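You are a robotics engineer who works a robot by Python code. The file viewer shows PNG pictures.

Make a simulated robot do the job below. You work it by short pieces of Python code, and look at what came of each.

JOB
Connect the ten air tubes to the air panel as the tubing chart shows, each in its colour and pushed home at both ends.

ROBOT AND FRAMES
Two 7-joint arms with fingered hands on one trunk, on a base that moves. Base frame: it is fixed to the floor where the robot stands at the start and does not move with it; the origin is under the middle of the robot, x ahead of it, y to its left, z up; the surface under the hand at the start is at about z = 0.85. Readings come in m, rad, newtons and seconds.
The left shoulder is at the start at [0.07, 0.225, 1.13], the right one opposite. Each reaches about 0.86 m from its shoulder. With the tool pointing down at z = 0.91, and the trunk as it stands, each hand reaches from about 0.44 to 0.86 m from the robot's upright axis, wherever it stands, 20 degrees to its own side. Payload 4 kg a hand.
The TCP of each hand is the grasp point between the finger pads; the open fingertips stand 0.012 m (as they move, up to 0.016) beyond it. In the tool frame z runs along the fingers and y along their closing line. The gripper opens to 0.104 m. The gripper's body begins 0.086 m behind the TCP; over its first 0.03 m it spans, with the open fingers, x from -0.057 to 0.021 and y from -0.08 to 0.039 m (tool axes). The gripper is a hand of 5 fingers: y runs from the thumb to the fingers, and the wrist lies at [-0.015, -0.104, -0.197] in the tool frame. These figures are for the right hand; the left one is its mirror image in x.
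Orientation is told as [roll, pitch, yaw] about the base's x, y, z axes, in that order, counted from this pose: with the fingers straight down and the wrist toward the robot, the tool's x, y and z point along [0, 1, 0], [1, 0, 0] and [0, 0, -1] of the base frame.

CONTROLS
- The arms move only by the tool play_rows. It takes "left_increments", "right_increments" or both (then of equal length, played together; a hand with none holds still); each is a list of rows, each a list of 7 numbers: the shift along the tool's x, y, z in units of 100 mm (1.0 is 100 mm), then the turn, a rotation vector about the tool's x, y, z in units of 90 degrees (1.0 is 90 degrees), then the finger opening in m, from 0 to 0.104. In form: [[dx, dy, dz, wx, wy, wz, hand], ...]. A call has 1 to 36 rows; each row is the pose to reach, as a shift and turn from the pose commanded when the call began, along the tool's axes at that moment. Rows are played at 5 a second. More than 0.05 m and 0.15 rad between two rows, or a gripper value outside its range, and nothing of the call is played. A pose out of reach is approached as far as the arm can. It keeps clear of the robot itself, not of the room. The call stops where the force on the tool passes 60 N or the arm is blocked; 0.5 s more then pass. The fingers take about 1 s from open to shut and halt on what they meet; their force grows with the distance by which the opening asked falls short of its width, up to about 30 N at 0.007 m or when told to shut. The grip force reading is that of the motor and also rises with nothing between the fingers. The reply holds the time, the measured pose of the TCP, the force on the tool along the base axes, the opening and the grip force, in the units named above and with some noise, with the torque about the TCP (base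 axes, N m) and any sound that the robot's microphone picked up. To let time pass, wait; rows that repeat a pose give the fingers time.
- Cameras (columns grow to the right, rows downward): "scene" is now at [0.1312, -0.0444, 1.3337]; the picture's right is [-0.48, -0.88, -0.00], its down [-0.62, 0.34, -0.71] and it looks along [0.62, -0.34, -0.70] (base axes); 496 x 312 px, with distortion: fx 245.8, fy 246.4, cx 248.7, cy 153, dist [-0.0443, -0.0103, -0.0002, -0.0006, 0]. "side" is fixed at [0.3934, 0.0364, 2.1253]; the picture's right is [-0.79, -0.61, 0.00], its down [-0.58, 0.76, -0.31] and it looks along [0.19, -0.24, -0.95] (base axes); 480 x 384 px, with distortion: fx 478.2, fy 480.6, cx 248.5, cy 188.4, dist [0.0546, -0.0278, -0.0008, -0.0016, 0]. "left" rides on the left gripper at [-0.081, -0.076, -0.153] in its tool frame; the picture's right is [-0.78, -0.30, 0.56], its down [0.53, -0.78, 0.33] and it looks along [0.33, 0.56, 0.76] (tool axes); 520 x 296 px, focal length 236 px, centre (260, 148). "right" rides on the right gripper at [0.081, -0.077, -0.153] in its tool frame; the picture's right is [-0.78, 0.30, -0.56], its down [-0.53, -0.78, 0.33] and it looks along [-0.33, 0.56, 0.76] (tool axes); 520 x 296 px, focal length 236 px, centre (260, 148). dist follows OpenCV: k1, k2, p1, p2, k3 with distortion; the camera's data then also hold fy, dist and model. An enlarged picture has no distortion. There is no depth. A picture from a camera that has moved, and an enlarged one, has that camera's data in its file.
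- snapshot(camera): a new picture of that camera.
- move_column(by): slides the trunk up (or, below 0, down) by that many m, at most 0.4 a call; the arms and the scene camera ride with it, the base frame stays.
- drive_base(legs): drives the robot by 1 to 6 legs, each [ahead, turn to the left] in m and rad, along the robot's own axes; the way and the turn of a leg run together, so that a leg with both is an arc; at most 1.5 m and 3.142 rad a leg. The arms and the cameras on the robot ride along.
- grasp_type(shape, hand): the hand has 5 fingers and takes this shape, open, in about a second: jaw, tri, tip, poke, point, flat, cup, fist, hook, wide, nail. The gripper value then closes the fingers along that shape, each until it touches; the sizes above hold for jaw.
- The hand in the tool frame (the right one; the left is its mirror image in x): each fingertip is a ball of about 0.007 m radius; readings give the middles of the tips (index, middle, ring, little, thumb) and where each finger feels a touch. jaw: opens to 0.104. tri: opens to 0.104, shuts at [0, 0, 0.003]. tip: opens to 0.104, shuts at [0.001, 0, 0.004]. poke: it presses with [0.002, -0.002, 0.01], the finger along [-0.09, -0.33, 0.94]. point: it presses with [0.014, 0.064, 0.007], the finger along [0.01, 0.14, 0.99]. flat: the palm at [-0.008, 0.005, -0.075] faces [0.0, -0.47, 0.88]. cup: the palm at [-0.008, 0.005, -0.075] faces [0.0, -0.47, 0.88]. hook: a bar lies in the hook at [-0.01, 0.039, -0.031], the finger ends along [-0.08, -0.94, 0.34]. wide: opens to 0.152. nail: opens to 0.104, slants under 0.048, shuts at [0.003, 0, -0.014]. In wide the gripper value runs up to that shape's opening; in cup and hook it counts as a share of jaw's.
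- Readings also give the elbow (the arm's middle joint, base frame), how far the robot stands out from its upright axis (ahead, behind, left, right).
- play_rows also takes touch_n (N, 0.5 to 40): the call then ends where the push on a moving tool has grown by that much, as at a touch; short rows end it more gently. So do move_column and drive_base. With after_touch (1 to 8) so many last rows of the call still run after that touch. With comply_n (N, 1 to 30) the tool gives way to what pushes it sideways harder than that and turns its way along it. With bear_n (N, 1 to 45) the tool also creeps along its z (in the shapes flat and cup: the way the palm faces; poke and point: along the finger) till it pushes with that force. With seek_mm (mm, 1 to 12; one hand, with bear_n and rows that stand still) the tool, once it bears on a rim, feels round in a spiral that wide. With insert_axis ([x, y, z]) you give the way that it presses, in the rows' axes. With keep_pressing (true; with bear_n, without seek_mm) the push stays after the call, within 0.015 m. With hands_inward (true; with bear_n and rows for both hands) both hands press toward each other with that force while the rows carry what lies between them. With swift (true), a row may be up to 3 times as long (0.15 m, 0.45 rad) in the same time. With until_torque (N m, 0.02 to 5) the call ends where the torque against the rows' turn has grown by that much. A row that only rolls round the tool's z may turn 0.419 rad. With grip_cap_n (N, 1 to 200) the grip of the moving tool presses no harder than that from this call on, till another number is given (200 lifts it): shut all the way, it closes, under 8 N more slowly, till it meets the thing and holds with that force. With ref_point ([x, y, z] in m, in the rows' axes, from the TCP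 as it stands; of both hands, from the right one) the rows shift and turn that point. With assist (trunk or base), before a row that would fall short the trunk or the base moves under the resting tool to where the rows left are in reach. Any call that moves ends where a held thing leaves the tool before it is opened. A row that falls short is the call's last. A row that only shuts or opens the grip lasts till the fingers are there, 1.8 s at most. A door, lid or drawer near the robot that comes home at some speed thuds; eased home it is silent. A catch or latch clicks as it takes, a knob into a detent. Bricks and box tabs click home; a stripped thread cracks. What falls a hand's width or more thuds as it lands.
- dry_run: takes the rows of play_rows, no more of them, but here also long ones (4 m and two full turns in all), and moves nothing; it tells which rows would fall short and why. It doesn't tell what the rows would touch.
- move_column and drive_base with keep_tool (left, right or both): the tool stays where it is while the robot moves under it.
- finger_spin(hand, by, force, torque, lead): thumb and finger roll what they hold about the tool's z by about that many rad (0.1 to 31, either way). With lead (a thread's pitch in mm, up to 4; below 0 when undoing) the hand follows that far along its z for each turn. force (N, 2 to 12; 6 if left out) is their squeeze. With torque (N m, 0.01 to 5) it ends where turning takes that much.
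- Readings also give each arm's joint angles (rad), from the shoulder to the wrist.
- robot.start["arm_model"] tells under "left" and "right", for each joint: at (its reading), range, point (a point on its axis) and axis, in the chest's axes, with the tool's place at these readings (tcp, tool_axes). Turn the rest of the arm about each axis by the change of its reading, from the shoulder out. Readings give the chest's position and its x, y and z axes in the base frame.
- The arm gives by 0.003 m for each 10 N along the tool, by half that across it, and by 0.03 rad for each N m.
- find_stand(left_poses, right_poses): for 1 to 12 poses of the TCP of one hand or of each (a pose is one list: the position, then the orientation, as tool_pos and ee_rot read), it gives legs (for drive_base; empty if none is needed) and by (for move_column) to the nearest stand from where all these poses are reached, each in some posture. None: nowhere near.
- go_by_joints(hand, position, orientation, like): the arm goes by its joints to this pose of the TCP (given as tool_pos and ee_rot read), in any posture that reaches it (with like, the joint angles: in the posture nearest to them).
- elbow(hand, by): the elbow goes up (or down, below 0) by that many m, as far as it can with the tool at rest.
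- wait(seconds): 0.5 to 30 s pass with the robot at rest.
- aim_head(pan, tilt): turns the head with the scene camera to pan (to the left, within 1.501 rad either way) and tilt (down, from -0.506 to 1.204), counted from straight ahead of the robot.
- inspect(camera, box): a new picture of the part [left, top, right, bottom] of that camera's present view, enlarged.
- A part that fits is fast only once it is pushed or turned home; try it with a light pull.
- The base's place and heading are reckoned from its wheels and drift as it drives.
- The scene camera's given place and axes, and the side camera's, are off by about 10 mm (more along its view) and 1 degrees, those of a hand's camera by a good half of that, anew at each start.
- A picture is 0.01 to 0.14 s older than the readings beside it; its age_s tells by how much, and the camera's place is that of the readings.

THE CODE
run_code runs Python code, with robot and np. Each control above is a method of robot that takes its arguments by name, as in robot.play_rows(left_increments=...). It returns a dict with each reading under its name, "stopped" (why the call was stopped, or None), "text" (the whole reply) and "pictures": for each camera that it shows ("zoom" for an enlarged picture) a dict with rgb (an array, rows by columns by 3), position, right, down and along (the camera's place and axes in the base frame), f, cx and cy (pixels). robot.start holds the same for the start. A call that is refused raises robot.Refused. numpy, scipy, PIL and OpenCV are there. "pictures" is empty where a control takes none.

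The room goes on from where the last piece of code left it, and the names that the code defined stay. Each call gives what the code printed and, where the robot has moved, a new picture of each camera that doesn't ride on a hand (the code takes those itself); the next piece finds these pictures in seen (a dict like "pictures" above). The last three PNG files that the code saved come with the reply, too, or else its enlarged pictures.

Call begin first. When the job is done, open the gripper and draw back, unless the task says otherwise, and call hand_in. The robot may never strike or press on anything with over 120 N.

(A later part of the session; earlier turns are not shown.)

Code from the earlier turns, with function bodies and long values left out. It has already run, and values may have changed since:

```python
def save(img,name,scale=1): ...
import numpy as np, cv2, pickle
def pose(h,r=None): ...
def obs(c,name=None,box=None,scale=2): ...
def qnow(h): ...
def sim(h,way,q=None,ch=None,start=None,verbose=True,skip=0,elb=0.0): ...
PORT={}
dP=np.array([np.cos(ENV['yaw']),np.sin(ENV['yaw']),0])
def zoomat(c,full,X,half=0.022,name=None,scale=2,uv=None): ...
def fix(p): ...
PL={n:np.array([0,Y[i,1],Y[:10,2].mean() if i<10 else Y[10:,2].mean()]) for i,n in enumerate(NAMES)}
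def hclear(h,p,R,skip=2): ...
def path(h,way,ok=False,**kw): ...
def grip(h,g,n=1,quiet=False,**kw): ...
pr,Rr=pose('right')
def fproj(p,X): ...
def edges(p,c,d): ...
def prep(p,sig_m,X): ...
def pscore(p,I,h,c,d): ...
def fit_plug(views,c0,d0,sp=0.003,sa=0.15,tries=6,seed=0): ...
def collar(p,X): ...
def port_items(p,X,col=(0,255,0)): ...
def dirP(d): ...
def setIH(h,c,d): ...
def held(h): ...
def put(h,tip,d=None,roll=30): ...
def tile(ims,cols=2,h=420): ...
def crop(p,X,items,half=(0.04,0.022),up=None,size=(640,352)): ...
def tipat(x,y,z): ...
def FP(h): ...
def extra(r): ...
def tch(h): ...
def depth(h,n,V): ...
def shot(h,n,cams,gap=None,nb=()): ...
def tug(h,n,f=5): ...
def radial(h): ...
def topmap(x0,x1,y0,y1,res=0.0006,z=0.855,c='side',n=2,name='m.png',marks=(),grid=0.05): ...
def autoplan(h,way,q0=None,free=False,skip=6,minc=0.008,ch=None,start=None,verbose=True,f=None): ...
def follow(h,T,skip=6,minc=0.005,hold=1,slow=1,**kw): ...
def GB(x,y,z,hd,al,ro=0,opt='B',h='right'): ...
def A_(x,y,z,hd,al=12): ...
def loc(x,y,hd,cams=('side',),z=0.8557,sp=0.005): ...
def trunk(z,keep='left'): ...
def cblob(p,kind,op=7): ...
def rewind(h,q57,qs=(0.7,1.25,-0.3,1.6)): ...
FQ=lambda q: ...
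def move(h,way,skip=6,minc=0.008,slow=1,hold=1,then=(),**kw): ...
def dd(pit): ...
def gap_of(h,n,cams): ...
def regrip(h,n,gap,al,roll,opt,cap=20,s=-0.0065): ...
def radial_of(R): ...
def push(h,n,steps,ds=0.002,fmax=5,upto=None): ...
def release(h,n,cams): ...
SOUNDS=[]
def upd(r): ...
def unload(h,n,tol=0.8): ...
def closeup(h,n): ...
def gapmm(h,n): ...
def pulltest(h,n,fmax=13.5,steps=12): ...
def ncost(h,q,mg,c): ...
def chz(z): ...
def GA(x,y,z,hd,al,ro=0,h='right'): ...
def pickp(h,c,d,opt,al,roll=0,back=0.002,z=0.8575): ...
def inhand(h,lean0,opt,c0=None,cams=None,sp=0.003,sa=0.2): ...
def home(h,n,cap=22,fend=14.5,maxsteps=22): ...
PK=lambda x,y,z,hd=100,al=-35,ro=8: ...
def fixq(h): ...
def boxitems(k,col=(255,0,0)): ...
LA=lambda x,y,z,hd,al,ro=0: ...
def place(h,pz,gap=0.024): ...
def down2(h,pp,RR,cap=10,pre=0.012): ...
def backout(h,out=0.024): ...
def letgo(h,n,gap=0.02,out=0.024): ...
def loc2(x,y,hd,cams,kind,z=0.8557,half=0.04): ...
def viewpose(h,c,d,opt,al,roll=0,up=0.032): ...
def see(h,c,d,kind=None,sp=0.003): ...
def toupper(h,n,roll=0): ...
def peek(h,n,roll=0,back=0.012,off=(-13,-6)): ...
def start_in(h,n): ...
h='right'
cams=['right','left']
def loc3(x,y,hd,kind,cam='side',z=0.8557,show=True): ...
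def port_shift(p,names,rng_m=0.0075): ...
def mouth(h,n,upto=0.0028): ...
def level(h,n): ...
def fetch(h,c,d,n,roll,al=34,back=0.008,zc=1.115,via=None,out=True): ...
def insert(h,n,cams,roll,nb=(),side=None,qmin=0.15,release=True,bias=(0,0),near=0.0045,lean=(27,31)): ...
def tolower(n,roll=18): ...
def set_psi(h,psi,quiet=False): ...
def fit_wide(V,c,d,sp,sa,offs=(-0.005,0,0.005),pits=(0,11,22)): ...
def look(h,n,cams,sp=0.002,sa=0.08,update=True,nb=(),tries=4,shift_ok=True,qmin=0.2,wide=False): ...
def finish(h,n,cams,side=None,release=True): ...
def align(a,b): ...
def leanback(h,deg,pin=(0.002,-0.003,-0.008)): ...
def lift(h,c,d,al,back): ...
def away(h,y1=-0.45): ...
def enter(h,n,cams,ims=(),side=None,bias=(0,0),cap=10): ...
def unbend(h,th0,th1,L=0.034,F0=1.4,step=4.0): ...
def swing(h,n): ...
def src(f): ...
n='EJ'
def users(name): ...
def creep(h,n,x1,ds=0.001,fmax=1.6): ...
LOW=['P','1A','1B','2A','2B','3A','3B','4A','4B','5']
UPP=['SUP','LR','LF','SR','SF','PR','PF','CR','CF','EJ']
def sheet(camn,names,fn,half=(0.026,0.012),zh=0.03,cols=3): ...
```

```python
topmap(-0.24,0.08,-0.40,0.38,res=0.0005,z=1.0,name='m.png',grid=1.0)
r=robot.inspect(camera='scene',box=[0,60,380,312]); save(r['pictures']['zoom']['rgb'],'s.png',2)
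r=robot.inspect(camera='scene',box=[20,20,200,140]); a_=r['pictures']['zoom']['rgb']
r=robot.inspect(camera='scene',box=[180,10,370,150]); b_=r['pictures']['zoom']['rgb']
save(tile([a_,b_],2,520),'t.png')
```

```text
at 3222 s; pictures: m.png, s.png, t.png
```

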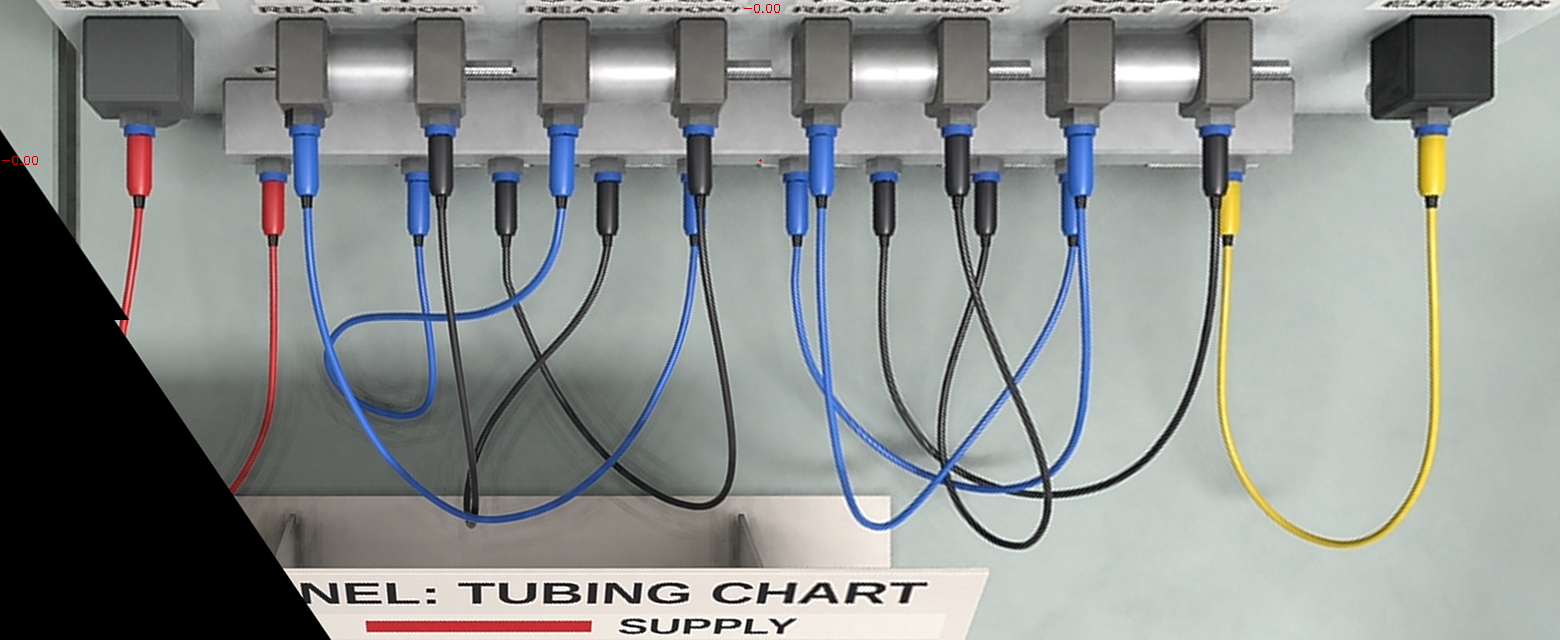

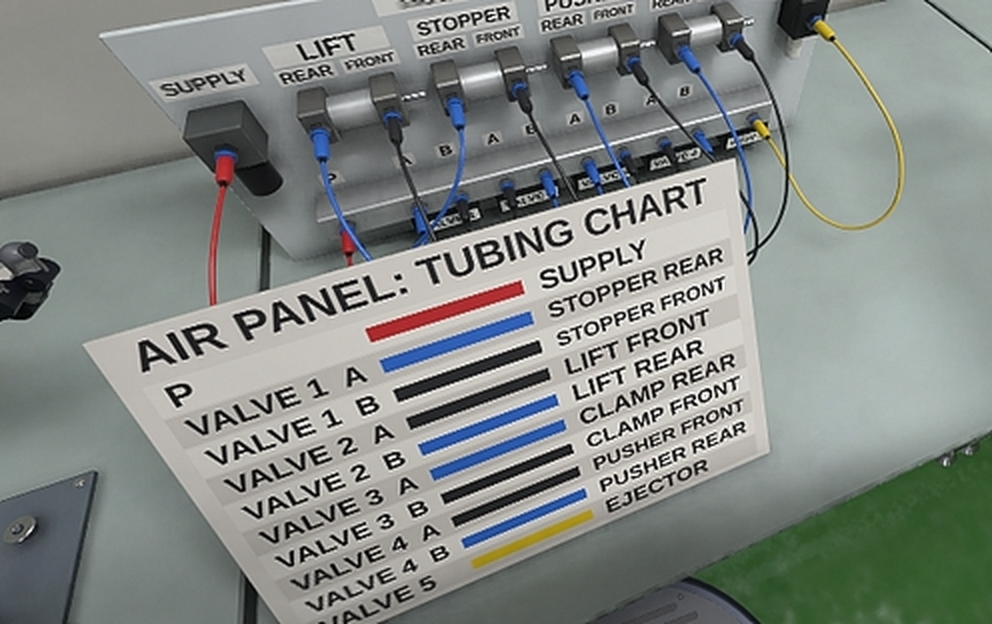

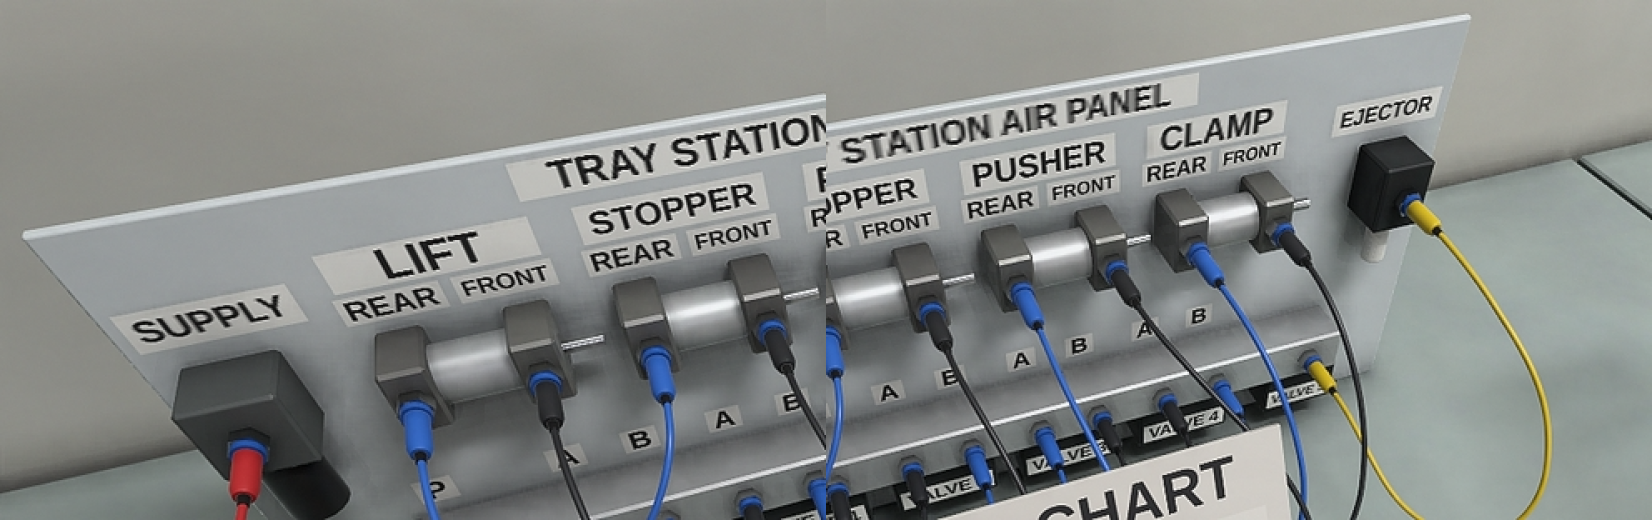

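```python
pl,Rl=pose('left')
Wl=[(pl+np.array([0.0,0.06,0.05]),Rl),(pl+np.array([-0.02,0.22,0.06]),Rl)]
move('left',Wl,skip=2,minc=0.01)
pr,Rr=pose('right')
move('right',[(pr+np.array([-0.05,0.0,0.05]),Rr)],skip=2,minc=0.01)
grip('left',0.10,n=6); grip('right',0.10,n=6)
r=robot.wait(seconds=5); upd(r); print(r['text'][:900])
```

```text
no posture at row 9 of 10 [-0.1737  0.5486  1.2388]
Traceback (most recent call last):
  File "code395", line 3, in <module>
    move('left',Wl,skip=2,minc=0.01)
    ~~~~^^^^^^^^^^^^^^^^^^^^^^^^^^^^
  File "code89", line 5, in move
    if T is None: raise Halt('no plan')
                  ^^^^^^^^^^^^^^^^^^^^^
Halt: no plan
at 3222 s; pictures: none, as the robot has not moved
```

```python
print(qnow('left').round(2))
for dv_ in ((0,0.06,0.05),(0.02,0.12,0.08),(0.03,0.18,0.06),(0.0,0.10,0.12),(0.04,0.20,0.10)):
    print(dv_); s=sim('left',[(pl+np.array(dv_),Rl)],skip=2)
```

```text
[ 0.27  1.38 -0.06  1.97  2.42 -1.34  2.12]
(0, 0.06, 0.05)
  err 0.0002 (0.059, 'chart', 2) [ 0.27  1.47  0.04  1.8   2.54 -1.52  2.07] elbow [0.1  0.55 1.21]
(0.02, 0.12, 0.08)
  err 0.0001 (0.062, 'chart', 2) [ 0.71  1.33 -0.17  1.53  2.43 -1.81  2.14] elbow [0.14 0.54 1.19]
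(0.03, 0.18, 0.06)
  err 0.0022 (0.059, 'chart', 2) [ 0.81  1.31 -0.27  1.29  2.37 -1.96  1.99] elbow [0.15 0.54 1.19]
(0.0, 0.1, 0.12)
  err 0.0001 (0.058, 'chart', 4) [ 0.79  1.35 -0.16  1.61  2.49 -1.79  2.27] elbow [0.14 0.55 1.2 ]
(0.04, 0.2, 0.1)
  err 0.0287 (0.061, 'chart', 2) [ 1.32  1.31 -0.76  1.11  2.42 -1.96  1.96] elbow [0.17 0.54 1.23]
at 3222 s; pictures: none, as the robot has not moved
```

```python
path('left',[(pl+np.array([0,0.06,0.05]),Rl)],step=0.015,hold=2)
r=robot.move_column(by=0.10); upd(r); print(r['stopped'])
grip('left',0.10,n=6); grip('right',0.10,n=6)
r=robot.wait(seconds=5); upd(r); print(r['stopped'],SOUNDS[-2:])
print(hclear('left',*pose('left'),0),hclear('right',*pose('right'),0))
sheet('side',UPP+LOW,'u.png',cols=4)
r=robot.snapshot(camera='left'); save(r['pictures']['left']['rgb'],'l.png',2)
```

```text
t=3223.8 left p=[0.411  0.2958 1.2283] e=[ 2.583  1.429 -2.06 ] F=[-0.1 -0.2 -0.1] gap=0.0199 gf=0.1
None
t=3231.8 left p=[0.411  0.2959 1.329 ] e=[ 2.585  1.428 -2.056] F=[0.  0.4 0.3] gap=0.0945 gf=0.1
t=3237.9 right p=[ 0.4722 -0.6764  1.1901] e=[-0.564 -0.001  0.766] F=[-0.3 -0.2  0.4] gap=0.0924 gf=0.0
None [(3151.5, 'heard: thud'), (3204.6, 'heard: snap')]
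(0.18, 'chart', 4) (0.268, 'plate', 4)
at 3245 s; pictures: scene, side, u.png, l.png
```

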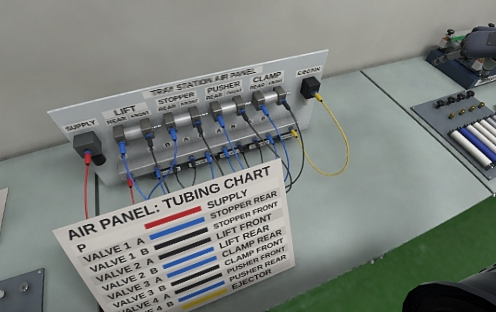

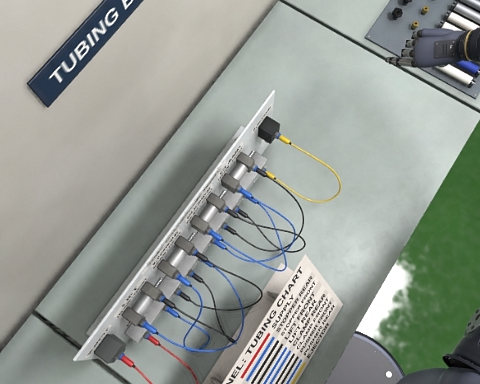

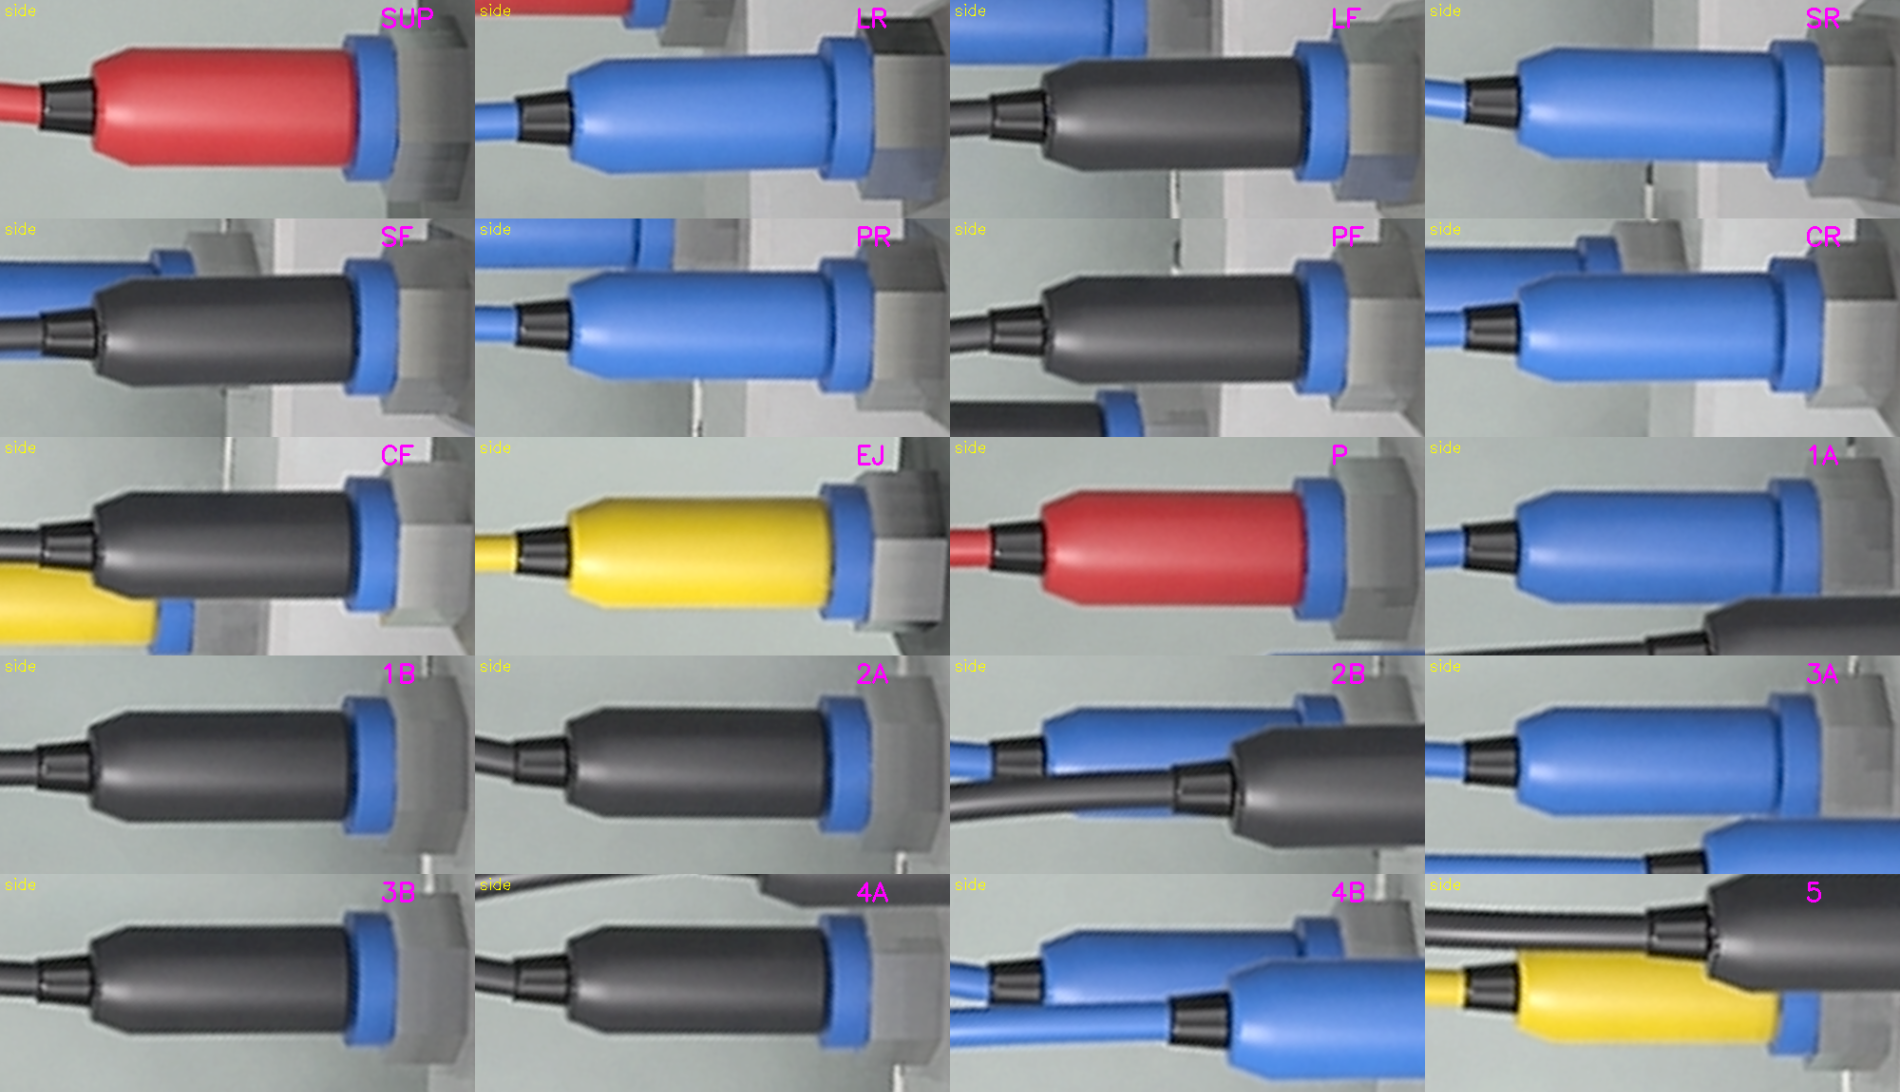

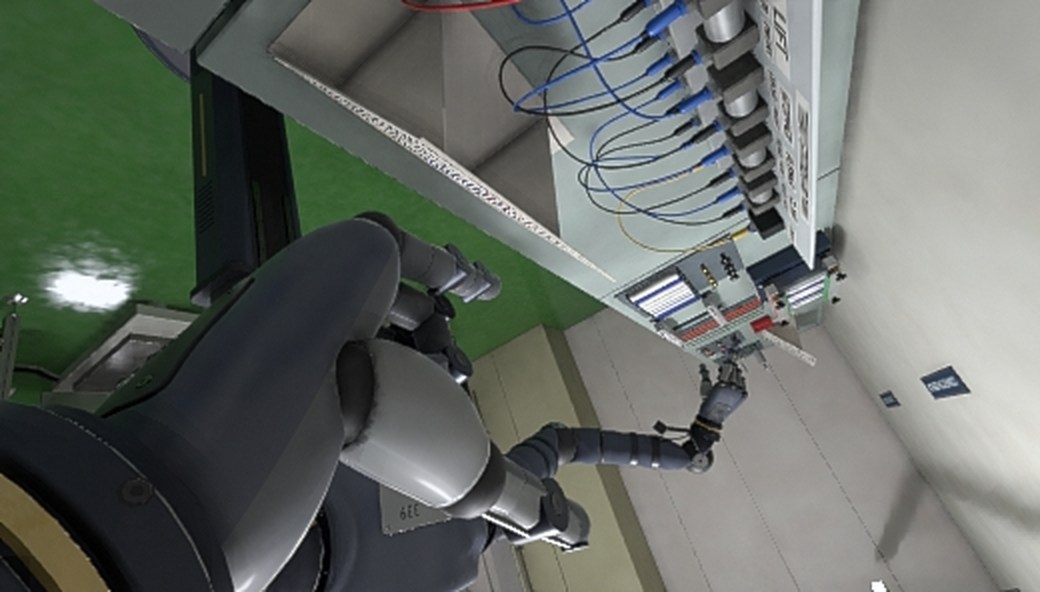

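Request:
hand_in()

```text
Handed in.
```

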